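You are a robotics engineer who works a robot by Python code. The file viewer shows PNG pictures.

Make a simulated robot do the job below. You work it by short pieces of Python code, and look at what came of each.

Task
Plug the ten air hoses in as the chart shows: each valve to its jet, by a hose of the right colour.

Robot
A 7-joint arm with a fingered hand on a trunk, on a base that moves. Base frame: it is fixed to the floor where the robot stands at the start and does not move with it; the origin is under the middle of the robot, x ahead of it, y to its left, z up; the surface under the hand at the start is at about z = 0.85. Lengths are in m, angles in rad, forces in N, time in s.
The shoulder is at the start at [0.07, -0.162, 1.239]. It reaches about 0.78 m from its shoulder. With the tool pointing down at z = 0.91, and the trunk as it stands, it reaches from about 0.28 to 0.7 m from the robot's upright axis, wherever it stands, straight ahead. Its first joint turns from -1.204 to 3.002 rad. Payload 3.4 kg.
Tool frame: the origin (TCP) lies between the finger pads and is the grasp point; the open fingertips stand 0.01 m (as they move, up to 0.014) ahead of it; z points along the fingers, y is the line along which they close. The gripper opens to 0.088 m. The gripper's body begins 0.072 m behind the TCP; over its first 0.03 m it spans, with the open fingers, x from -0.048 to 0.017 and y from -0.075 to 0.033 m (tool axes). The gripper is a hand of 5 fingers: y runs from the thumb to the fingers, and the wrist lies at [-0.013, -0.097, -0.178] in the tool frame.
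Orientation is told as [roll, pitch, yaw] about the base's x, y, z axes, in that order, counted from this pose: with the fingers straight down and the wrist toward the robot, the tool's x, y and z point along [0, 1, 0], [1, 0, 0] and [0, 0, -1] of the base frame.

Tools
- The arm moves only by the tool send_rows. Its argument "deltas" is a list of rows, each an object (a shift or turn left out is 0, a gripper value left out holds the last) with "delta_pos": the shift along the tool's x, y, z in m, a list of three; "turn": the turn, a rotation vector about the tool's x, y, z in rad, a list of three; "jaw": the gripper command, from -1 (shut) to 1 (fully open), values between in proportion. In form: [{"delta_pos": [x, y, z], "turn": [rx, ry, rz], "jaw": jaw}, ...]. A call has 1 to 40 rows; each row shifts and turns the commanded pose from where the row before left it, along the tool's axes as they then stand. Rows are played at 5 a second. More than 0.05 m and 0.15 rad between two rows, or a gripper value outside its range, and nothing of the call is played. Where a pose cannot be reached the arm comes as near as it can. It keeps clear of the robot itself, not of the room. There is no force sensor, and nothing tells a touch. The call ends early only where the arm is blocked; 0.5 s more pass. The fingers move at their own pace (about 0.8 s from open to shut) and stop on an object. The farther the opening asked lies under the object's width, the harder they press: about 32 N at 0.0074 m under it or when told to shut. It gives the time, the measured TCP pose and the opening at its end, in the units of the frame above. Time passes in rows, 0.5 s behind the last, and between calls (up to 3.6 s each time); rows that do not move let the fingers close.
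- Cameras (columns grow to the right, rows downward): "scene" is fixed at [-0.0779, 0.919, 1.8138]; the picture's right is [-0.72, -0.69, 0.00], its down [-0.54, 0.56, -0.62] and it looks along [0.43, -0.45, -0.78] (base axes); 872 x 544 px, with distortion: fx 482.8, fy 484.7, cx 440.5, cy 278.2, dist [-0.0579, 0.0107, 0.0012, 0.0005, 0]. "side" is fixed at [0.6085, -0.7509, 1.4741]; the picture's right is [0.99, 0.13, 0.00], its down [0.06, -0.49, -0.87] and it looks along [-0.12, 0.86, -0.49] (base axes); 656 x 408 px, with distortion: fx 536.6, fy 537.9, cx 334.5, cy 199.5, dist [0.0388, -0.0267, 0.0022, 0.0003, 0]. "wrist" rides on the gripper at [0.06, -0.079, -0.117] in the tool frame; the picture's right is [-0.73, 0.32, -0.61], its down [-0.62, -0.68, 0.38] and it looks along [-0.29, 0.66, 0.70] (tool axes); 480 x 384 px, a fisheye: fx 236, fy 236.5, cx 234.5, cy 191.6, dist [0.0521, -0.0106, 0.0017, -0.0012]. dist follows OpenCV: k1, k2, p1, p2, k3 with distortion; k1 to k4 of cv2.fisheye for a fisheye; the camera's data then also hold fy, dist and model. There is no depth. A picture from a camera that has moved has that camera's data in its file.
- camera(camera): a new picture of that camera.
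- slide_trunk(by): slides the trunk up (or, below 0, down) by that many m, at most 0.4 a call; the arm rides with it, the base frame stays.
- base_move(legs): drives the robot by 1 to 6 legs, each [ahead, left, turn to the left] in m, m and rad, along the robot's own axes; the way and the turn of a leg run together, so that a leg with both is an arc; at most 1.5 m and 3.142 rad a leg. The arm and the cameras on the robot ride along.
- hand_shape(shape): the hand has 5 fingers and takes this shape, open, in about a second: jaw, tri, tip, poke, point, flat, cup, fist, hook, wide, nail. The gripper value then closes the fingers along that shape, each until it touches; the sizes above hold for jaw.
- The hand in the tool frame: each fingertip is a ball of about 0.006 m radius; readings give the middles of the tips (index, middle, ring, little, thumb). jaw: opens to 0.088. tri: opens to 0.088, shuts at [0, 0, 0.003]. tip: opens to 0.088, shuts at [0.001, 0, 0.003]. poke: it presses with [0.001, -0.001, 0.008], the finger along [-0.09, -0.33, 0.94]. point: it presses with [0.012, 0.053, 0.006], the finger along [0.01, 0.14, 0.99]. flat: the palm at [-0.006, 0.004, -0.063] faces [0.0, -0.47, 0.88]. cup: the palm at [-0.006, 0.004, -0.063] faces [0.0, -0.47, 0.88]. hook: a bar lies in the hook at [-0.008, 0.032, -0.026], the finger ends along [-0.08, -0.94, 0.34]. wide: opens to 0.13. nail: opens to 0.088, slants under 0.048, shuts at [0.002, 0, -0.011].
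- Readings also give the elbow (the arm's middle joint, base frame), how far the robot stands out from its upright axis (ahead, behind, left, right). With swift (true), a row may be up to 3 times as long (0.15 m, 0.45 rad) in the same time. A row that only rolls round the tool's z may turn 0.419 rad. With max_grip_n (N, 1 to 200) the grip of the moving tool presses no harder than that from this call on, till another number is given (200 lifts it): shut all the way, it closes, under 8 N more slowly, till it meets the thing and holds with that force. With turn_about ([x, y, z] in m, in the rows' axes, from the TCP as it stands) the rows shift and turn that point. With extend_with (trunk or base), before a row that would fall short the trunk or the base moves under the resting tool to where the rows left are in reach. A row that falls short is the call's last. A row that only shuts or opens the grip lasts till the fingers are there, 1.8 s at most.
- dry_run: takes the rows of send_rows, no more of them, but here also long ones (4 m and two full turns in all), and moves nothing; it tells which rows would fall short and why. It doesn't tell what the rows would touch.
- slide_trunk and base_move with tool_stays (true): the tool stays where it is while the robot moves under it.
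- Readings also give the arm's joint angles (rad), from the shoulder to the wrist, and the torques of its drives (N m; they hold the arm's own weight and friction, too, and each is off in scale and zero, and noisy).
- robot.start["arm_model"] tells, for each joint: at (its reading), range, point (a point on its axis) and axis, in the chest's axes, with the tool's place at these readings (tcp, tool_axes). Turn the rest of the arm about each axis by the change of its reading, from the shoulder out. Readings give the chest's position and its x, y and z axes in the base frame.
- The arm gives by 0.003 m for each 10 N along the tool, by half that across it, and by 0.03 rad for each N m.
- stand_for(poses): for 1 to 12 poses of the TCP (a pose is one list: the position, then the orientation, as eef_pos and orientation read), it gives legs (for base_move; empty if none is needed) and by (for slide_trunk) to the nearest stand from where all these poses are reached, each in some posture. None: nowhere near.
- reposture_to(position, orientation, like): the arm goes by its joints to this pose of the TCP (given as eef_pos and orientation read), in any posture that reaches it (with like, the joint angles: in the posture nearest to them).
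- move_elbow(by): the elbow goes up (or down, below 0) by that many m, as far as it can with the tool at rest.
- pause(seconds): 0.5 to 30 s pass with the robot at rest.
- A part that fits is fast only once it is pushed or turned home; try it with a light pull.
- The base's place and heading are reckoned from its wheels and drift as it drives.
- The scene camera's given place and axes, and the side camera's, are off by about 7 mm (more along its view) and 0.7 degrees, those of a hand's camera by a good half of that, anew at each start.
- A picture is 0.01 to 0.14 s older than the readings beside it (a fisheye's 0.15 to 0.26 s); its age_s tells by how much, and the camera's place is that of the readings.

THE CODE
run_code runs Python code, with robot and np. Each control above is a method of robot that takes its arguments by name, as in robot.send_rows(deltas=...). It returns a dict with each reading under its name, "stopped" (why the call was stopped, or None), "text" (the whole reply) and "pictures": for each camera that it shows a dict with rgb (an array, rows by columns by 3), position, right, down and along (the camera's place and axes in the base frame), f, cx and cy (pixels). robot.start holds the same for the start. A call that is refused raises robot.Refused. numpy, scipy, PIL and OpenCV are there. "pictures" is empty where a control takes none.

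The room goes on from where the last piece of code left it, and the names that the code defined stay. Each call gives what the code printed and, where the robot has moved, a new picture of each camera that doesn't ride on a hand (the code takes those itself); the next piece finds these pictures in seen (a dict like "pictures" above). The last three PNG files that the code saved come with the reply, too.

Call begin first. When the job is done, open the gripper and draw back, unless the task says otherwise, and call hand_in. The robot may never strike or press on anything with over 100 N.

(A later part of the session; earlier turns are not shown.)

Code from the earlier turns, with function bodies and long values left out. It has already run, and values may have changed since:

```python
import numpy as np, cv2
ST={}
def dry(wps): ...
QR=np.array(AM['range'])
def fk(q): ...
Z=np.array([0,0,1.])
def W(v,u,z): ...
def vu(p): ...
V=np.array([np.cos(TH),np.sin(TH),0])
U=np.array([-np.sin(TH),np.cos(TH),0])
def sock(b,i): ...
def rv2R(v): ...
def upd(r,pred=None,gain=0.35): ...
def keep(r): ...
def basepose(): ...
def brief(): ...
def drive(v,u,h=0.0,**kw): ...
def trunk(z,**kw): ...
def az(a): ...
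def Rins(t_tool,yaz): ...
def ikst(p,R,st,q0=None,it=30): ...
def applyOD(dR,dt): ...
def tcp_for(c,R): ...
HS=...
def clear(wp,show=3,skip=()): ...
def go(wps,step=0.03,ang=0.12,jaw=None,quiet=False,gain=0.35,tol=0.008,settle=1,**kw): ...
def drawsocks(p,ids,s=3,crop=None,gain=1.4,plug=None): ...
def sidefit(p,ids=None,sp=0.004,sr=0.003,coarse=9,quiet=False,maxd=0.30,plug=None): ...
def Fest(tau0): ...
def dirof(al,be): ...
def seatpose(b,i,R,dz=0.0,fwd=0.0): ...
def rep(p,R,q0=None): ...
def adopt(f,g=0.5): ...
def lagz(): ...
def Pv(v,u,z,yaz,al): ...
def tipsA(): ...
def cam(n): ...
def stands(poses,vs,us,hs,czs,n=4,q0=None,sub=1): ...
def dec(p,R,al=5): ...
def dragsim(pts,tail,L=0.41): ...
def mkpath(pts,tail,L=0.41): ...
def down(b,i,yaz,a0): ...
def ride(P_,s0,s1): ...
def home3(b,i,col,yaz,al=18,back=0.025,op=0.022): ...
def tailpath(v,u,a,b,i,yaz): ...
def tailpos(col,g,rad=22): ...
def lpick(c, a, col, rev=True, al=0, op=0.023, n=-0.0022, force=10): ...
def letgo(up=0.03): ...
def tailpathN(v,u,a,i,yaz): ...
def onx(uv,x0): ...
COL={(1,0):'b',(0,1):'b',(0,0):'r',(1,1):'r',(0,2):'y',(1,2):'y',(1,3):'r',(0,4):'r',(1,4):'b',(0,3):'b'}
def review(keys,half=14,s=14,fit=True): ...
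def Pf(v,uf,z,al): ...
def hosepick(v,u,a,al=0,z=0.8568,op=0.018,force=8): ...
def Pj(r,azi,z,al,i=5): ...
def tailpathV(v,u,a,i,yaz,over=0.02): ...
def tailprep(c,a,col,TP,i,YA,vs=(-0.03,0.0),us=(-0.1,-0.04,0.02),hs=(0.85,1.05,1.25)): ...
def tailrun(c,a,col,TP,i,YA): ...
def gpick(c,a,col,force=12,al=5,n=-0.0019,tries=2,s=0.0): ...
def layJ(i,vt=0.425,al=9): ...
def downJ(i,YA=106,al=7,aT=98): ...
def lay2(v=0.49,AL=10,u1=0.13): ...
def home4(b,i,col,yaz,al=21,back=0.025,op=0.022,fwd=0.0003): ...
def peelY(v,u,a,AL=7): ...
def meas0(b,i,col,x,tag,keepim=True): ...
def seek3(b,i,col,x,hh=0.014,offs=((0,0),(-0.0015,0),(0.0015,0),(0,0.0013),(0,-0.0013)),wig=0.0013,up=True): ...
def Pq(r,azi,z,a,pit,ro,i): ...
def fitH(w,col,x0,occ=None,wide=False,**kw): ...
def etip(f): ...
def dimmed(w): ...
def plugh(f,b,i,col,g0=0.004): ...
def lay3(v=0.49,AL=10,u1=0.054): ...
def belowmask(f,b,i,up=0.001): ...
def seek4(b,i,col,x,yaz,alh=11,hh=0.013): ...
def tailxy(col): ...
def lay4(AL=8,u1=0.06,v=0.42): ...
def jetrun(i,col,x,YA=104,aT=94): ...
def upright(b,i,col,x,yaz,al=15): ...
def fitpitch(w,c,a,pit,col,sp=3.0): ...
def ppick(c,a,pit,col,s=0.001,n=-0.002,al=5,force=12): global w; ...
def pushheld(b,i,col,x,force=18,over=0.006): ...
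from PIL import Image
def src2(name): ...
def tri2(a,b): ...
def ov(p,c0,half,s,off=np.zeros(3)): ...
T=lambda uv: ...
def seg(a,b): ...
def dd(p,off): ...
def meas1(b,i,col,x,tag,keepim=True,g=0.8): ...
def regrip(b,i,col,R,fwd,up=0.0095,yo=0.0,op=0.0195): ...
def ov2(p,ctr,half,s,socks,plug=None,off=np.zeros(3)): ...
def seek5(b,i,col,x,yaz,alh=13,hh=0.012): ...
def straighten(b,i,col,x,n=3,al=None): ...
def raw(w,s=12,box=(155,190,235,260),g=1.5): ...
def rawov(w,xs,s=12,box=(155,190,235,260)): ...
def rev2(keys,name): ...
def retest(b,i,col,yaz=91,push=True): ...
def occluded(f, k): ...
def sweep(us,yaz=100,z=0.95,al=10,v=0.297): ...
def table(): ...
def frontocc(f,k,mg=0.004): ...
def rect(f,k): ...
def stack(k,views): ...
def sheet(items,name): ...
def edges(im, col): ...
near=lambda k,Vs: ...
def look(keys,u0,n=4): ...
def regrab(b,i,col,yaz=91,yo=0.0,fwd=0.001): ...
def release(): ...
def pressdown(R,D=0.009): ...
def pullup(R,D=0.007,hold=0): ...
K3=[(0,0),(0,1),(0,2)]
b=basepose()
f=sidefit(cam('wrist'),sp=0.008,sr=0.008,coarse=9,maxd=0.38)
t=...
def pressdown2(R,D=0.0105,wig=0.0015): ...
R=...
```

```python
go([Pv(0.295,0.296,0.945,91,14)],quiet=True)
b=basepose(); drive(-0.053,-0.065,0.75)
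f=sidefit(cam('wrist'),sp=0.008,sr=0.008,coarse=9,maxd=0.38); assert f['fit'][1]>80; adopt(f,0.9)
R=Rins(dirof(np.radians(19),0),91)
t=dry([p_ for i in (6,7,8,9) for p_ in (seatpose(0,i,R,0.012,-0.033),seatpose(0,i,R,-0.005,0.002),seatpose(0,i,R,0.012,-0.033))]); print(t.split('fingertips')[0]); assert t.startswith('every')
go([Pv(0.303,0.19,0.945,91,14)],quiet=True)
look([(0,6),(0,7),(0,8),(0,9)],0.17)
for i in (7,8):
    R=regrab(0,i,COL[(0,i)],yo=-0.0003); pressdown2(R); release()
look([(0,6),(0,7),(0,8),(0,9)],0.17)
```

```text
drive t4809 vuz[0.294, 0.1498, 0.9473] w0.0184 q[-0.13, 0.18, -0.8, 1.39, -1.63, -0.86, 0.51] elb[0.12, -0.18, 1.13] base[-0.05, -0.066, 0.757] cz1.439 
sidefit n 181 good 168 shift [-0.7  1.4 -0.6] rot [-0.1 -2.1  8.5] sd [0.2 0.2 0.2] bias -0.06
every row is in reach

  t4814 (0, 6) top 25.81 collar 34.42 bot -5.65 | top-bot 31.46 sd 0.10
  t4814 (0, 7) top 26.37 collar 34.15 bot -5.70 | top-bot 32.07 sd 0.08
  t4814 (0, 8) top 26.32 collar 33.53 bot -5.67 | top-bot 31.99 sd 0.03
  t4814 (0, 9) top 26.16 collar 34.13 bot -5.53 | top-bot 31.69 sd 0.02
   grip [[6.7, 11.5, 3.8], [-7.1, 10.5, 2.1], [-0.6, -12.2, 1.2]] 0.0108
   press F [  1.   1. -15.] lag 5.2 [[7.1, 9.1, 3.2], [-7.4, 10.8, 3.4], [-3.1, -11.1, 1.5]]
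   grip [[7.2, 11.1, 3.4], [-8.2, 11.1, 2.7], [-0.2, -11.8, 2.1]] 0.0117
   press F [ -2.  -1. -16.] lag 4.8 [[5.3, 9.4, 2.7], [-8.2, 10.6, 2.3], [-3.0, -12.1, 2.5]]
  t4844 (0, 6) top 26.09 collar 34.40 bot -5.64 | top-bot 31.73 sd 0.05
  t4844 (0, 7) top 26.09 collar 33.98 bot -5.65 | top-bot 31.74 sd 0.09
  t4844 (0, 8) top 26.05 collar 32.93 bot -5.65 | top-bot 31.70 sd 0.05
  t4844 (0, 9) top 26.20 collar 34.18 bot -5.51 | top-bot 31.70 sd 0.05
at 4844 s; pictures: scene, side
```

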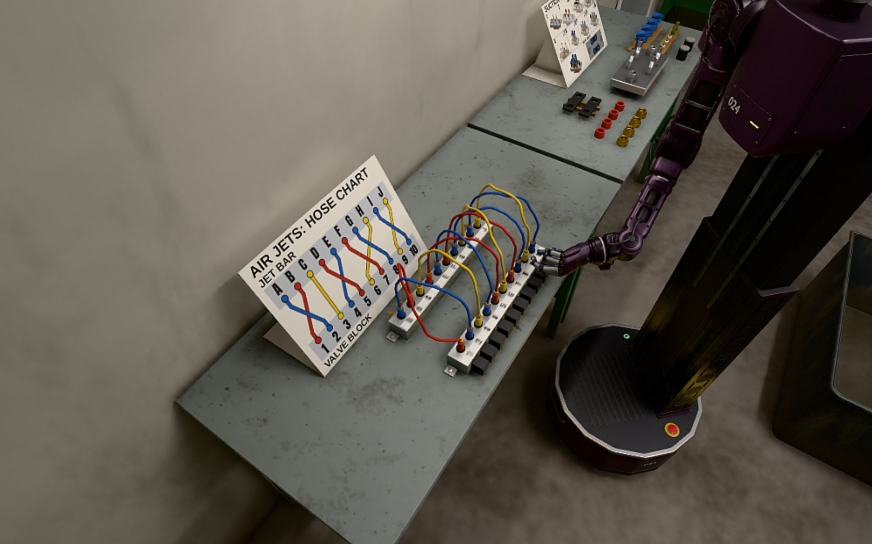

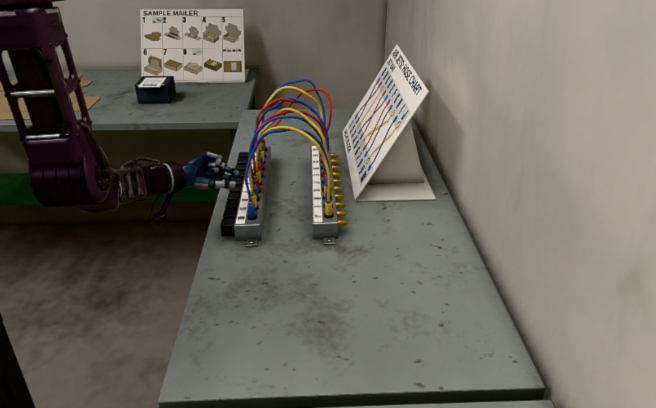

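```python
def Rtop(lam,psi):
    l=np.radians(lam); R=np.c_[-np.cos(l)*V+np.sin(l)*Z,U,-np.sin(l)*V-np.cos(l)*Z]; return rv2R(Z*np.radians(psi))@R
def Ptop(i,lam,psi,dz=0.0,back=0.0,dv=0.0,du=0.0):
    R=Rtop(lam,psi); return (tcp_for(sock(1,i)+(0.015+dz)*Z+dv*V+du*U-back*R[:,2],R),R)
PAIR={0:1,1:0,2:2,3:4,4:3,5:6,6:7,7:5,8:9,9:8}
prof=np.array([(0.504,0.93),(0.503,0.97),(0.496,1.0),(0.482,1.035),(0.457,1.065),(0.42,1.085),(0.38,1.07),(0.35,1.03),(0.335,0.98),(0.344,0.93)])
HOSE={}
for j,vv in PAIR.items():
    t=np.linspace(0,9,60); s=np.clip((t-1)/7,0,1); s=s*s*(3-2*s)
    HOSE[j]=np.c_[np.interp(t,range(10),prof[:,0]),vu(sock(1,j))[1]*(1-s)+vu(sock(0,vv))[1]*s,np.interp(t,range(10),prof[:,1])]
def hoseclear(P):
    names=list(HS); C=np.array([HS[n][0] for n in names]); r=np.array([HS[n][1] for n in names]); X=vu(P[0]+C@P[1].T)
    out=[]
    for j,H in HOSE.items():
        d=np.linalg.norm(X[:,None]-H[None],axis=2).min(1)-r-0.003; k=d.argmin(); out.append((round(d[k]*1000),'ABCDEFGHIJ'[j],names[k]))
    return sorted(out)[:3]
def chartclear(P):
    names=list(HS); C=np.array([HS[n][0] for n in names]); r=np.array([HS[n][1] for n in names]); X=vu(P[0]+C@P[1].T)
    t=np.clip((X[:,0]-0.57)*0.497+(X[:,2]-0.85)*0.868,0,0.306); du=np.maximum(0,np.maximum(0.24-X[:,1],X[:,1]-0.662))
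    d=np.sqrt((X[:,0]-0.57-0.497*t)**2+(X[:,2]-0.85-0.868*t)**2+du**2)-r; return round(d.min()*1000),names[d.argmin()]
for lam in (10,20,25,30,35):
    for psi in (-15,0,15,30):
        P=Ptop(3,lam,psi); print(lam,psi,'chart',chartclear(P),'hose',hoseclear(P),'hard %.0f'%(clear([P,P],0,skip=('plug1_3',))*1000))
```

```text
10 -15 chart (56, 'lpip') hose [(-13, 'E', 'thb'), (-5, 'F', 'flange'), (-2, 'D', 'palm')] hard -7
10 0 chart (59, 'lpip') hose [(-13, 'F', 'cam'), (-6, 'E', 'thb'), (-4, 'C', 'ipip')] hard -7
10 15 chart (60, 'wrist') hose [(-1, 'C', 'mpip'), (-1, 'D', 'palm'), (2, 'E', 'thip')] hard -2
10 30 chart (43, 'wrist') hose [(-2, 'C', 'mpip'), (-1, 'D', 'palm'), (10, 'E', 'thip')] hard -3
20 -15 chart (48, 'lpip') hose [(-11, 'F', 'cam'), (-7, 'E', 'thmcp'), (4, 'C', 'idip')] hard -9
20 0 chart (49, 'wrist') hose [(-2, 'C', 'idip'), (-2, 'E', 'thip'), (8, 'F', 'cam')] hard -6
20 15 chart (29, 'wrist') hose [(-3, 'C', 'ipip'), (5, 'E', 'thip'), (9, 'D', 'mdip')] hard -3
20 30 chart (16, 'wrist') hose [(-5, 'C', 'mpip'), (9, 'D', 'mdip'), (13, 'E', 'thip')] hard -6
25 -15 chart (43, 'lmcp') hose [(-5, 'E', 'thmcp'), (-1, 'F', 'cam'), (5, 'C', 'idip')] hard -6
25 0 chart (33, 'wrist') hose [(-2, 'C', 'idip'), (-1, 'E', 'thip'), (11, 'D', 'mdip')] hard -5
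25 15 chart (14, 'wrist') hose [(-3, 'C', 'ipip'), (6, 'E', 'thip'), (11, 'D', 'mdip')] hard -4
25 30 chart (1, 'wrist') hose [(-4, 'C', 'mpip'), (11, 'D', 'mdip'), (14, 'E', 'thip')] hard -6
30 -15 chart (37, 'lmcp') hose [(-2, 'E', 'thip'), (7, 'C', 'idip'), (9, 'F', 'cam')] hard -6
30 0 chart (17, 'wrist') hose [(-1, 'C', 'idip'), (0, 'E', 'thip'), (13, 'D', 'mdip')] hard -5
30 15 chart (-1, 'wrist') hose [(-3, 'C', 'ipip'), (7, 'E', 'thip'), (13, 'D', 'mdip')] hard -5
30 30 chart (-13, 'wrist') hose [(-4, 'C', 'mpip'), (13, 'D', 'mdip'), (16, 'E', 'thip')] hard -13
35 -15 chart (29, 'wrist') hose [(-2, 'E', 'thip'), (8, 'C', 'idip'), (15, 'D', 'mdip')] hard -7
35 0 chart (1, 'wrist') hose [(0, 'C', 'idip'), (1, 'E', 'thip'), (15, 'D', 'mdip')] hard -5
35 15 chart (-17, 'wrist') hose [(-2, 'C', 'idip'), (8, 'E', 'thip'), (14, 'D', 'mdip')] hard -17
35 30 chart (-27, 'wrist') hose [(-3, 'C', 'mpip'), (14, 'D', 'mdip'), (17, 'E', 'thip')] hard -27
at 4844 s; pictures: none, as the robot has not moved
```

```python
ps=lambda i:[Ptop(i,20,2,back=0.2),Ptop(i,20,2,back=0.1),Ptop(i,20,2),Ptop(i,20,2,dz=-0.015)]
import time; t0=time.time()
o=stands(ps(3),(-0.05,0.0),(0.0,0.1,0.2,0.3),(0.5,0.8,1.1),[1.32,1.44],q0=[1.2,0.7,-2.0,1.3,-0.8,0.3,2.2],n=8); print(time.time()-t0); print(QR.round(2).tolist())
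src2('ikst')
```

```text
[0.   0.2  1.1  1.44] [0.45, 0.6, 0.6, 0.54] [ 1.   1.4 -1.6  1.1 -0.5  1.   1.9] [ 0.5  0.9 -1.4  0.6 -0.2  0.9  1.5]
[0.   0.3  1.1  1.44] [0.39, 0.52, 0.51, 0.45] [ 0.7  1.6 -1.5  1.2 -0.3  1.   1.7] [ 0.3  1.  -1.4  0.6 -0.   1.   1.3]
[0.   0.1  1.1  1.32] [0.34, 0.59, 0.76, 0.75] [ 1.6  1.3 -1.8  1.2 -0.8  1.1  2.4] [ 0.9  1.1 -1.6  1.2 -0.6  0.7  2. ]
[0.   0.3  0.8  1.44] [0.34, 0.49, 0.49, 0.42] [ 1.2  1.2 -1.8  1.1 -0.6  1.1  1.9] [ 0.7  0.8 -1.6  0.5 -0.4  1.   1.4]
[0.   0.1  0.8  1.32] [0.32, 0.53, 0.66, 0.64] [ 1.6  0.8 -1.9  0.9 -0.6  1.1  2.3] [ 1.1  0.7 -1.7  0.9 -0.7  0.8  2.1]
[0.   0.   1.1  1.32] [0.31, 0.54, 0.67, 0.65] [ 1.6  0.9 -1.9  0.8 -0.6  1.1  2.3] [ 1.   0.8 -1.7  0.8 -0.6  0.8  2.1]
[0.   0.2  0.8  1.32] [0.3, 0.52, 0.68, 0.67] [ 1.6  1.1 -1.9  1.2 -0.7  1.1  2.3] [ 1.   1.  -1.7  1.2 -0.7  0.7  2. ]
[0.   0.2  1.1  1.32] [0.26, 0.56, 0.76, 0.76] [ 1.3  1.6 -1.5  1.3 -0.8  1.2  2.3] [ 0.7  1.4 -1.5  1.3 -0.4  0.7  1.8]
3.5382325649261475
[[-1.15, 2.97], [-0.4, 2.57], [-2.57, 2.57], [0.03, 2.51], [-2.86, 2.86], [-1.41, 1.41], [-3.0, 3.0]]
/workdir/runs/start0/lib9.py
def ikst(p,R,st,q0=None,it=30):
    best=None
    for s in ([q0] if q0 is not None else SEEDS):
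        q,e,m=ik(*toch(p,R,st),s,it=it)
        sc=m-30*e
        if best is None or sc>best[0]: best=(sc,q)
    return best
at 4844 s; pictures: none, as the robot has not moved
```

```python
def armclear(P,st,q0):
    s,q=ikst(P[0],P[1],st,np.array(q0,float),it=60); t,Rt,pts,ax=fk(q)
    Rw=P[1]@Rt.T; X=vu(P[0]+(pts-t)@Rw.T); e_,w_=X[3],X[5]
    S=np.array([e_+(w_-e_)*k for k in np.linspace(0,1,15)]); H=np.concatenate(list(HOSE.values()))
    dh=np.linalg.norm(S[:,None]-H[None],axis=2).min()-0.06
    tt=np.clip((S[:,0]-0.57)*0.497+(S[:,2]-0.85)*0.868,0,0.306); dc=np.hypot(S[:,0]-0.57-0.497*tt,S[:,2]-0.85-0.868*tt).min()-0.06
    print('score %.2f'%s,q.round(2),'elbow',e_.round(2),'wrist',w_.round(3),'forearm-hose %.0f forearm-chart %.0f'%(dh*1000,dc*1000))
for st in ((0.0,0.17,1.1,1.38),(0.0,0.2,1.1,1.40),(-0.01,0.17,1.0,1.38)):
    for P in ps(3)[::2]: armclear(P,st,[0.8,1.1,-1.5,1.0,-0.4,0.9,1.8])
wp=[Pv(0.29,0.12,0.97,95,20),Pv(0.29,0.03,1.03,100,25),Pv(0.33,-0.06,1.12,100,30)]
print(dry(wp).split('fingertips')[0]); clear([(ST['p'],ST['R'])]+wp,2)
```

```text
score 0.39 [ 1.19  1.43 -1.57  1.23 -0.71  1.02  2.17] elbow [0.47 0.08 1.35] wrist [0.65  0.253 1.264] forearm-hose 204 forearm-chart 105
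score 0.73 [ 0.65  1.17 -1.47  1.09 -0.39  0.69  1.74] elbow [0.46 0.12 1.27] wrist [0.581 0.25  1.076] forearm-hose 47 forearm-chart 42
score 0.41 [ 1.04  1.47 -1.5   1.23 -0.64  1.    2.06] elbow [0.47 0.1  1.37] wrist [0.65  0.253 1.264] forearm-hose 210 forearm-chart 105
score 0.69 [ 0.55  1.16 -1.42  1.03 -0.3   0.72  1.61] elbow [0.45 0.14 1.28] wrist [0.581 0.25  1.076] forearm-hose 47 forearm-chart 42
score 0.36 [ 1.36  1.26 -1.73  1.12 -0.69  1.06  2.16] elbow [0.47 0.09 1.35] wrist [0.65  0.253 1.264] forearm-hose 200 forearm-chart 105
score 0.66 [ 0.78  1.04 -1.53  0.98 -0.5   0.76  1.81] elbow [0.44 0.11 1.25] wrist [0.581 0.25  1.076] forearm-hose 44 forearm-chart 42
every row is in reach

clear [('plug0_8', 40, 'thip', '0/22'), ('plug0_7', 43, 'idip', '0/22')]
at 4844 s; pictures: scene, side
```

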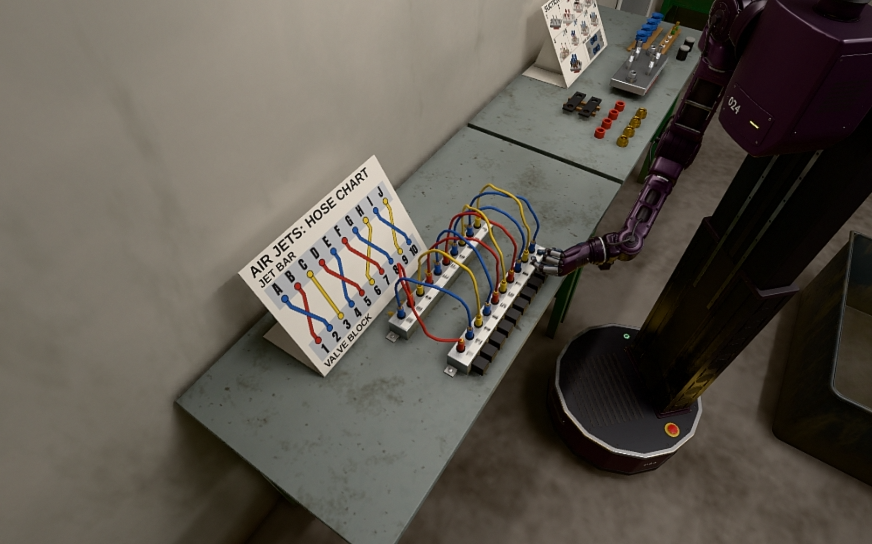

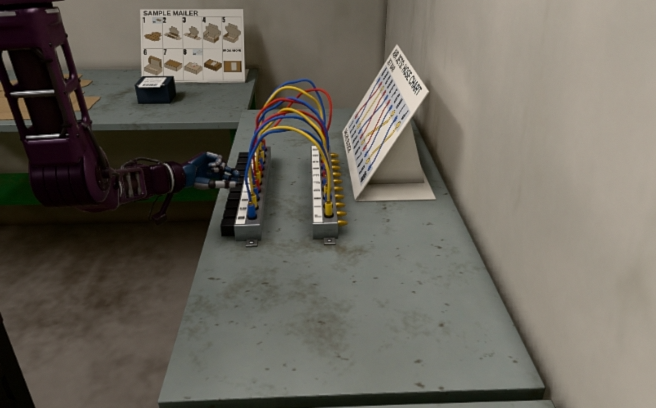

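```python
go(wp,step=0.02,quiet=True)
drive(-0.05,-0.22,1.1)
R=Rtop(5,0); P=(tcp_for(W(0.44,-0.06,1.15),R),R)
rep(*P,q0=[1.2,1.45,-1.57,1.4,-0.7,1.0,2.2]); print(brief())
```

```text
t4848 vuz[0.3236, -0.0573, 1.1206] w0.0175 q[-0.95, 1.17, -0.3, 2.51, -1.05, -0.86, 0.48] elb[0.24, -0.4, 1.34] base[-0.05, -0.067, 0.757] cz1.440  err [-3.3  2.9 -1.2] 0.006
out of reach, approached as far as the arm can: row 17 (row 17: joint 4 at its end (1 is at the shoulder); short by 0.004 m and 0.0 rad)
Traceback (most recent call last):
  File "code596", line 1, in <module>
    go(wp,step=0.02,quiet=True)
    ~~^^^^^^^^^^^^^^^^^^^^^^^^^
Stop
at 4848 s; pictures: scene, side
```

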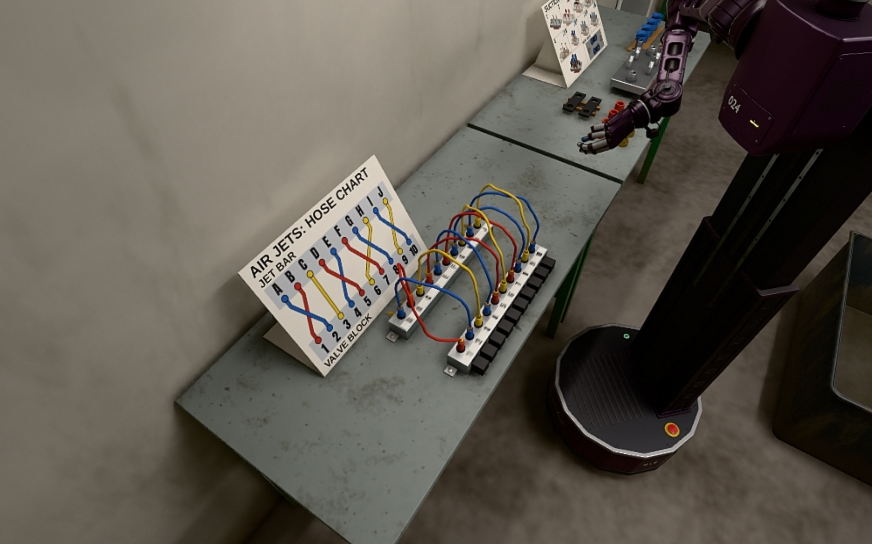

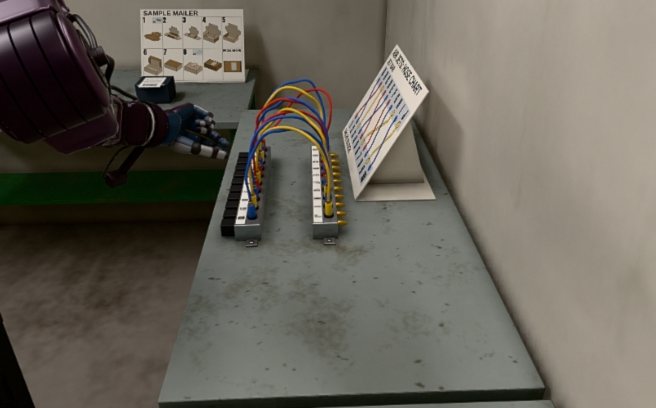

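```python
upd(robot.pause(seconds=0.5))
drive(-0.05,-0.22,1.1)
R=Rtop(5,0); P=(tcp_for(W(0.44,-0.06,1.15),R),R)
rep(*P,q0=[1.2,1.45,-1.57,1.4,-0.7,1.0,2.2]); print(brief())
```

```text
drive t4851 vuz[0.2965, -0.0865, 1.1207] w0.0175 q[-0.94, 1.17, -0.3, 2.51, -1.05, -0.86, 0.48] elb[0.34, -0.44, 1.34] base[-0.05, -0.221, 1.09] cz1.439 
like [ 0.83  1.69 -1.31  1.95 -1.29  0.5   2.7 ] 0.3
repost t4854 vuz[0.4422, -0.0584, 1.154] w0.0176 q[0.58, 1.72, -1.07, 1.98, -1.26, 0.47, 2.72] elb[0.4, -0.38, 1.46] base[-0.05, -0.221, 1.09] cz1.430 
t4854 vuz[0.4422, -0.0584, 1.154] w0.0176 q[0.58, 1.72, -1.07, 1.98, -1.26, 0.47, 2.72] elb[0.4, -0.38, 1.46] base[-0.05, -0.221, 1.09] cz1.430
at 4854 s; pictures: scene, side
```

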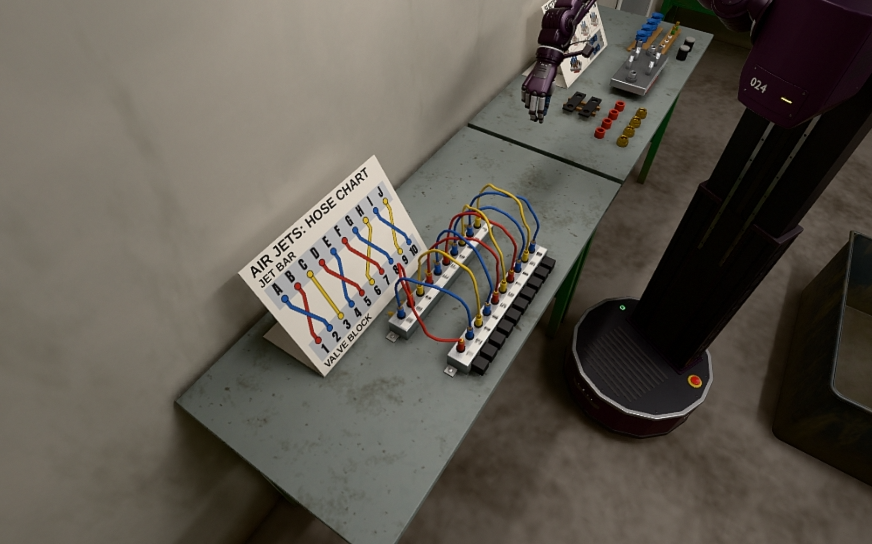

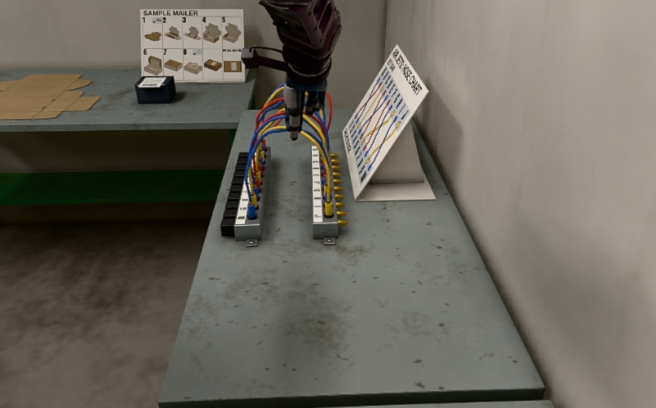

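```python
trunk(1.39,tool_stays=True)
drive(-0.008,-0.025,1.1)
i=8
wp=[Ptop(i,14,2,back=0.245,dv=0.0),Ptop(i,20,2,back=0.19,dv=0.005),Ptop(i,20,2,back=0.10,dv=0.005)]
t=dry(wp+[Ptop(i,20,2),Ptop(i,20,2,dz=-0.012)]); print(t.split('fingertips')[0])
for P in wp: print(hoseclear(P),chartclear(P))
if t.startswith('every'):
    go(wp[:2],step=0.015,ang=0.08,quiet=True,settle=3)
    w=cam('wrist'); f=sidefit(w,sp=0.01,sr=0.01,coarse=12,maxd=0.42)
    Image.fromarray(drawsocks(f,[(b,j) for b in (0,1) for j in range(10)],3)).save('a.png'); print(brief())
```

```text
trunk t4856 vuz[0.441, -0.0587, 1.1545] w0.0176 q[0.6, 1.79, -0.98, 2.02, -1.21, 0.56, 2.74] elb[0.39, -0.39, 1.43] base[-0.05, -0.221, 1.09] cz1.388 
drive t4858 vuz[0.4762, 0.1367, 1.153] w0.0176 q[0.6, 1.79, -0.98, 2.02, -1.21, 0.56, 2.74] elb[0.43, -0.19, 1.43] base[-0.015, -0.028, 1.1] cz1.389 
every row is in reach

[(136, 'J', 'thip'), (137, 'G', 'idip'), (137, 'I', 'thip')] (139, 'lpip')
[(108, 'H', 'idip'), (108, 'J', 'thip'), (110, 'I', 'thip')] (101, 'lpip')
[(43, 'H', 'idip'), (45, 'J', 'thip'), (53, 'I', 'thip')] (91, 'lpip')
sidefit n 120 good 107 shift [0.4 3.7 1.1] rot [-0.9 -1.  12.9] sd [1.4 1.4 1.3] bias 0.05
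t4862 vuz[0.5739, 0.1583, 1.0925] w0.0176 q[0.68, 1.32, -0.89, 1.13, -0.93, 1.13, 2.24] elb[0.46, -0.1, 1.33] base[-0.015, -0.028, 1.1] cz1.388
at 4862 s; pictures: scene, side, a.png
```

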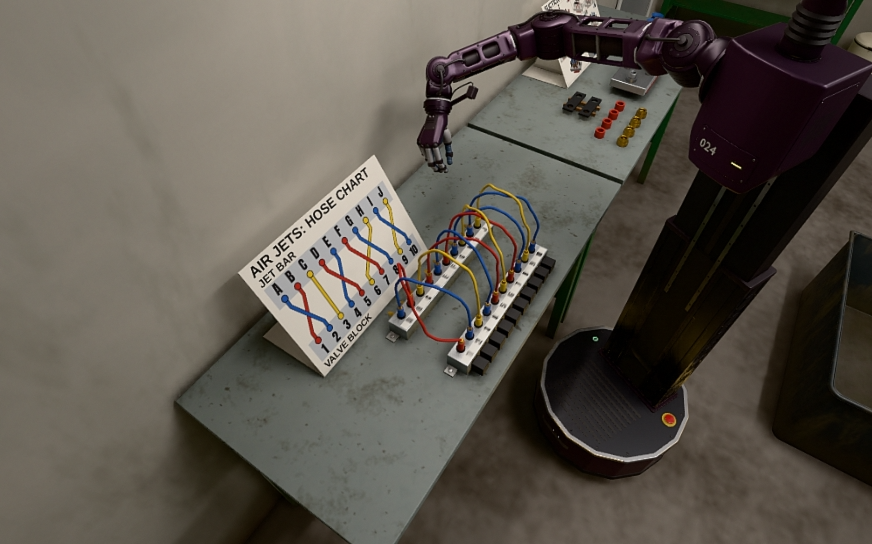

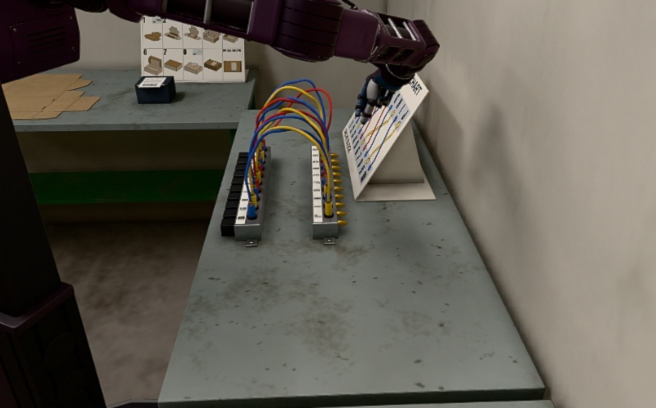

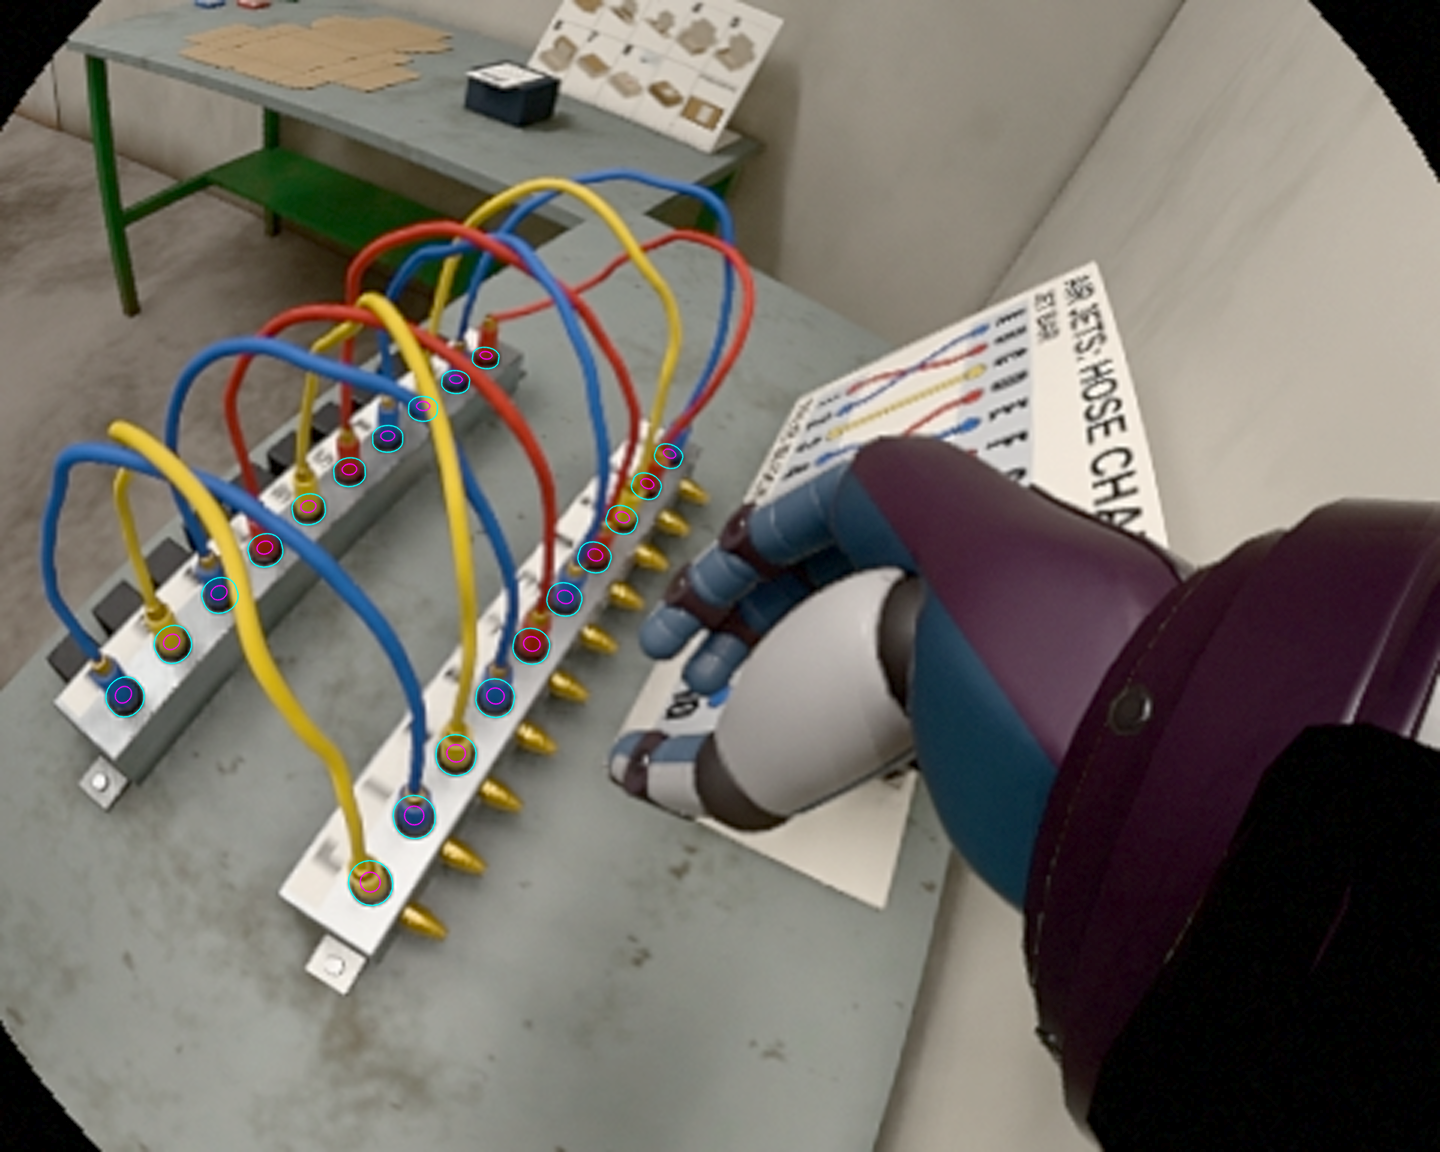

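```python
def adopt2(f,g=0.9):
    dR=rv2R(g*f['dx'][5]*Z); tp=f['tp']-f['dx'][:3]; applyOD(dR,tp+g*np.r_[f['dx'][:2],0]-dR@tp)
adopt2(f)
upd(robot.move_elbow(by=0.025)); print(brief())
go([Ptop(i,20,2,back=0.10,dv=0.004)],step=0.012,quiet=True,settle=3)
f=sidefit(cam('wrist'),sp=0.006,sr=0.008,coarse=6,maxd=0.36); adopt2(f,0.8)
go([Ptop(i,20,2,back=0.05,dv=0.003)],step=0.008,quiet=True,settle=3)
w=cam('wrist'); f=sidefit(w,sp=0.005,sr=0.006,coarse=4,maxd=0.33); adopt2(f,0.7)
Image.fromarray(drawsocks(f,[(b,j) for b in (0,1) for j in range(10)],3)).save('a.png'); print(brief())
sd=cam('side'); Image.fromarray(sd['rgb'][60:260,220:440]).resize((1100,1000),Image.LANCZOS).save('b.png')
```

```text
t4863 vuz[0.5741, 0.1618, 1.0925] w0.0176 q[0.96, 1.36, -1.28, 1.13, -0.78, 1.06, 2.17] elb[0.46, -0.1, 1.34] base[-0.012, -0.032, 1.111] cz1.390 
sidefit n 122 good 111 shift [-0.8  1.  -0.5] rot [-2.9  0.6  2.9] sd [0.5 0.6 0.8] bias 0.01
sidefit n 115 good 99 shift [-0.4 -0.5 -0.2] rot [-2.2  0.8 -1.2] sd [0.3 0.4 0.7] bias 0.14
t4867 vuz[0.525, 0.155, 0.9577] w0.0176 q[0.72, 1.22, -1.42, 1.08, -0.5, 0.78, 1.86] elb[0.46, -0.09, 1.29] base[-0.013, -0.032, 1.113] cz1.387
at 4867 s; pictures: scene, side, a.png, b.png
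```

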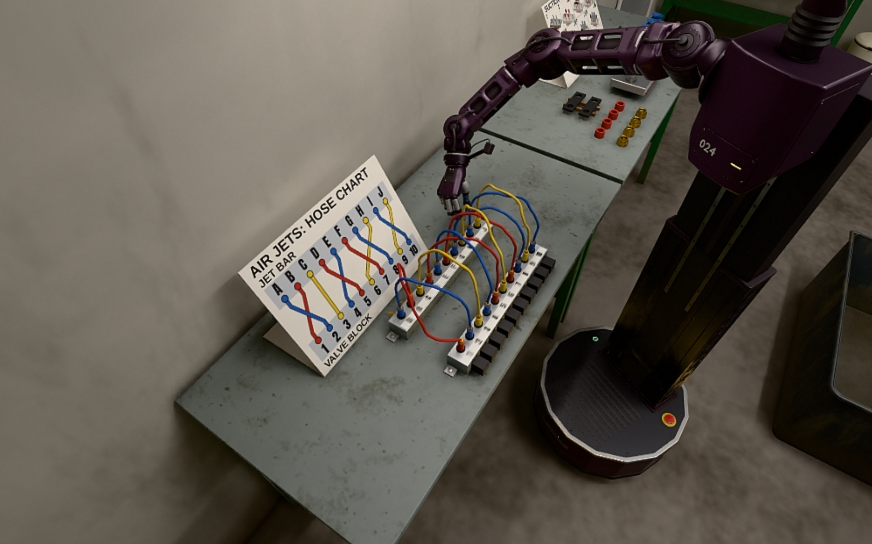

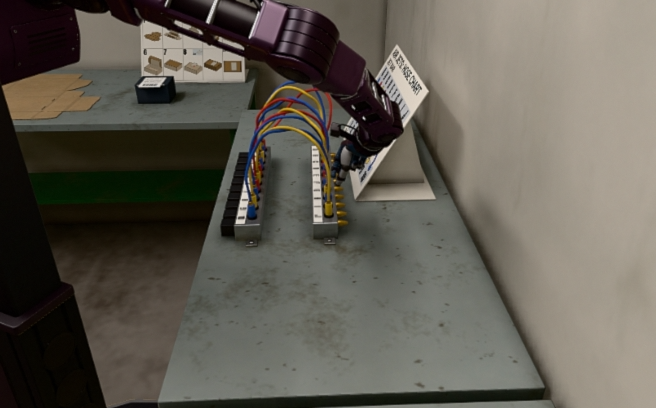

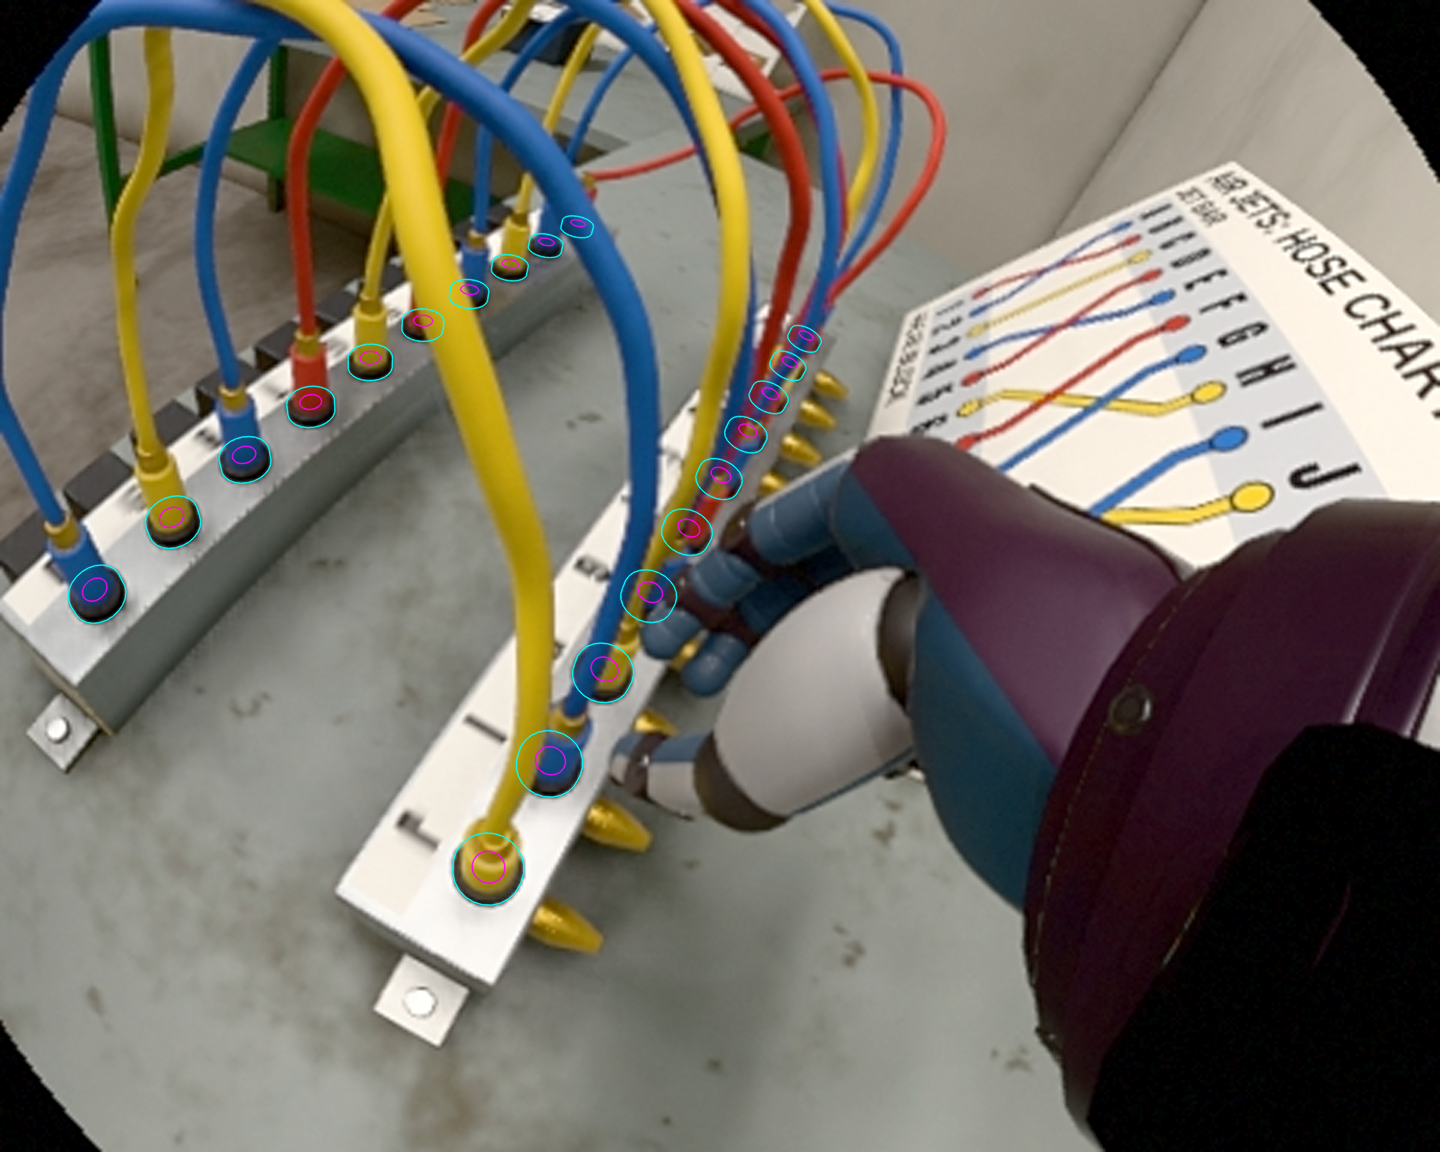

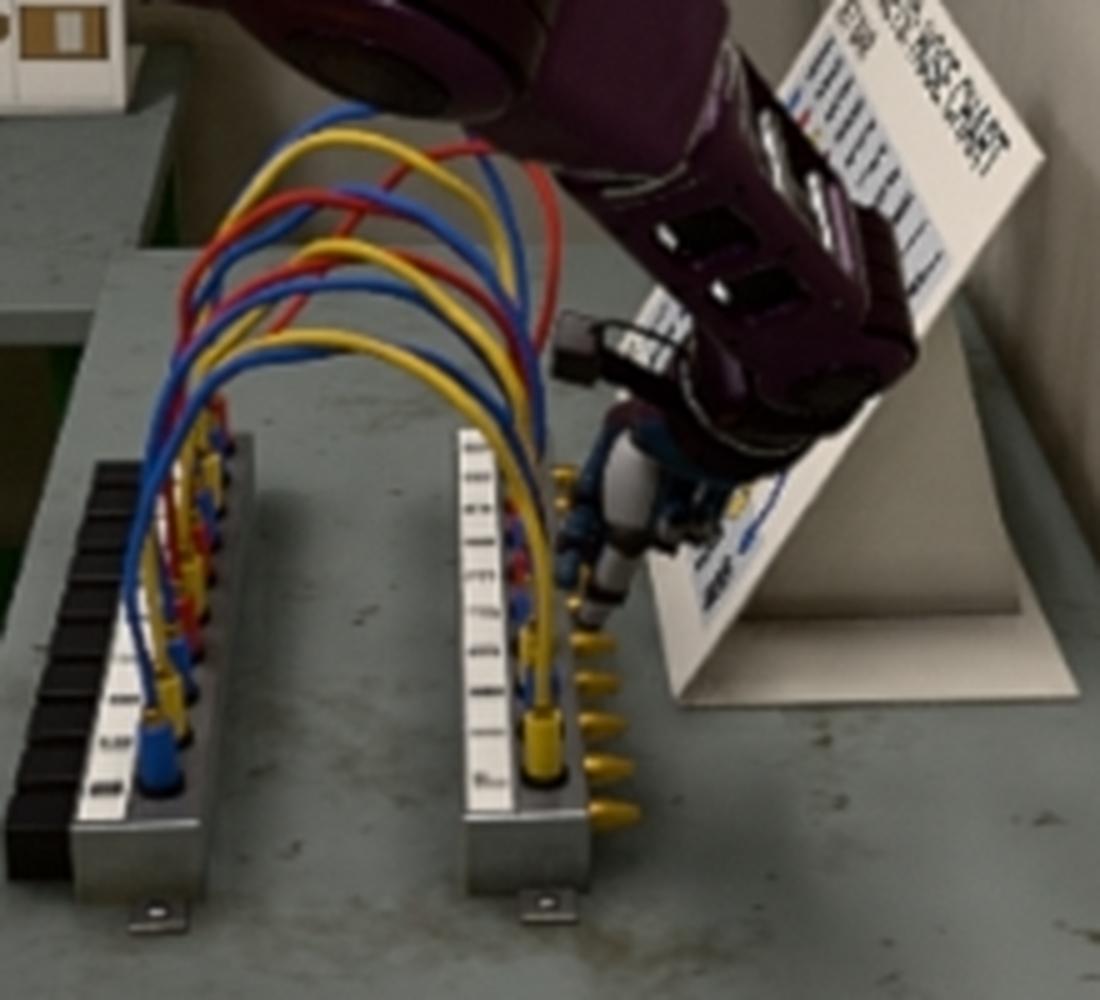

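```python
def topgrab(i,lam=20,psi=2):
    ST['tau0']=np.array(ST['r']['joint torques'])
    go([Ptop(i,lam,psi,dz=0.0015,back=0.022,dv=0.001)],step=0.006,quiet=True,settle=3)
    w=cam('wrist'); f=sidefit(w,sp=0.004,sr=0.005,coarse=3,maxd=0.3); 
    if f['fit'][1]>40: adopt(f,0.6)
    ST['tau0']=np.array(ST['r']['joint torques'])
    go([Ptop(i,lam,psi,dz=0.0015)],step=0.004,quiet=True,gain=0,settle=3); print('   down F',Fest(ST['tau0']).round(0),tipsA()[[0,1,4]].tolist(),'err',(vu(ST['mp']-ST['p'])*1000).round(1))
    keep(robot.send_rows(deltas=[{'jaw':-1},{'jaw':-1},{}],max_grip_n=7)); print('   grip F',Fest(ST['tau0']).round(0),tipsA()[[0,1,4]].tolist(),ST['r']['grip_width'])
    ST['tau0']=np.array(ST['r']['joint torques'])
topgrab(8)
w=cam('wrist'); Image.fromarray(drawsocks(w,[(1,j) for j in range(10)],5,(110,130,310,330))).save('a.png')
sd=cam('side'); Image.fromarray(sd['rgb'][100:240,270:420]).resize((1050,980),Image.LANCZOS).save('b.png')
```

```text
sidefit n 104 good 92 shift [-0.3  1.   0.8] rot [-1.   1.   0.3] sd [0.2 0.3 0.6] bias 0.16
   down F [-1.  0. -1.] [[7.4, 15.3, 3.6], [-7.1, 15.5, 3.7], [-0.1, -16.6, 3.4]] err [ 0.  -0.8 -0.2]
   grip F [-0.  0. -0.] [[6.9, 6.4, 2.6], [-6.3, 9.8, 3.4], [0.1, -11.1, 3.1]] 0.0071
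at 4872 s; pictures: scene, side, a.png, b.png
```

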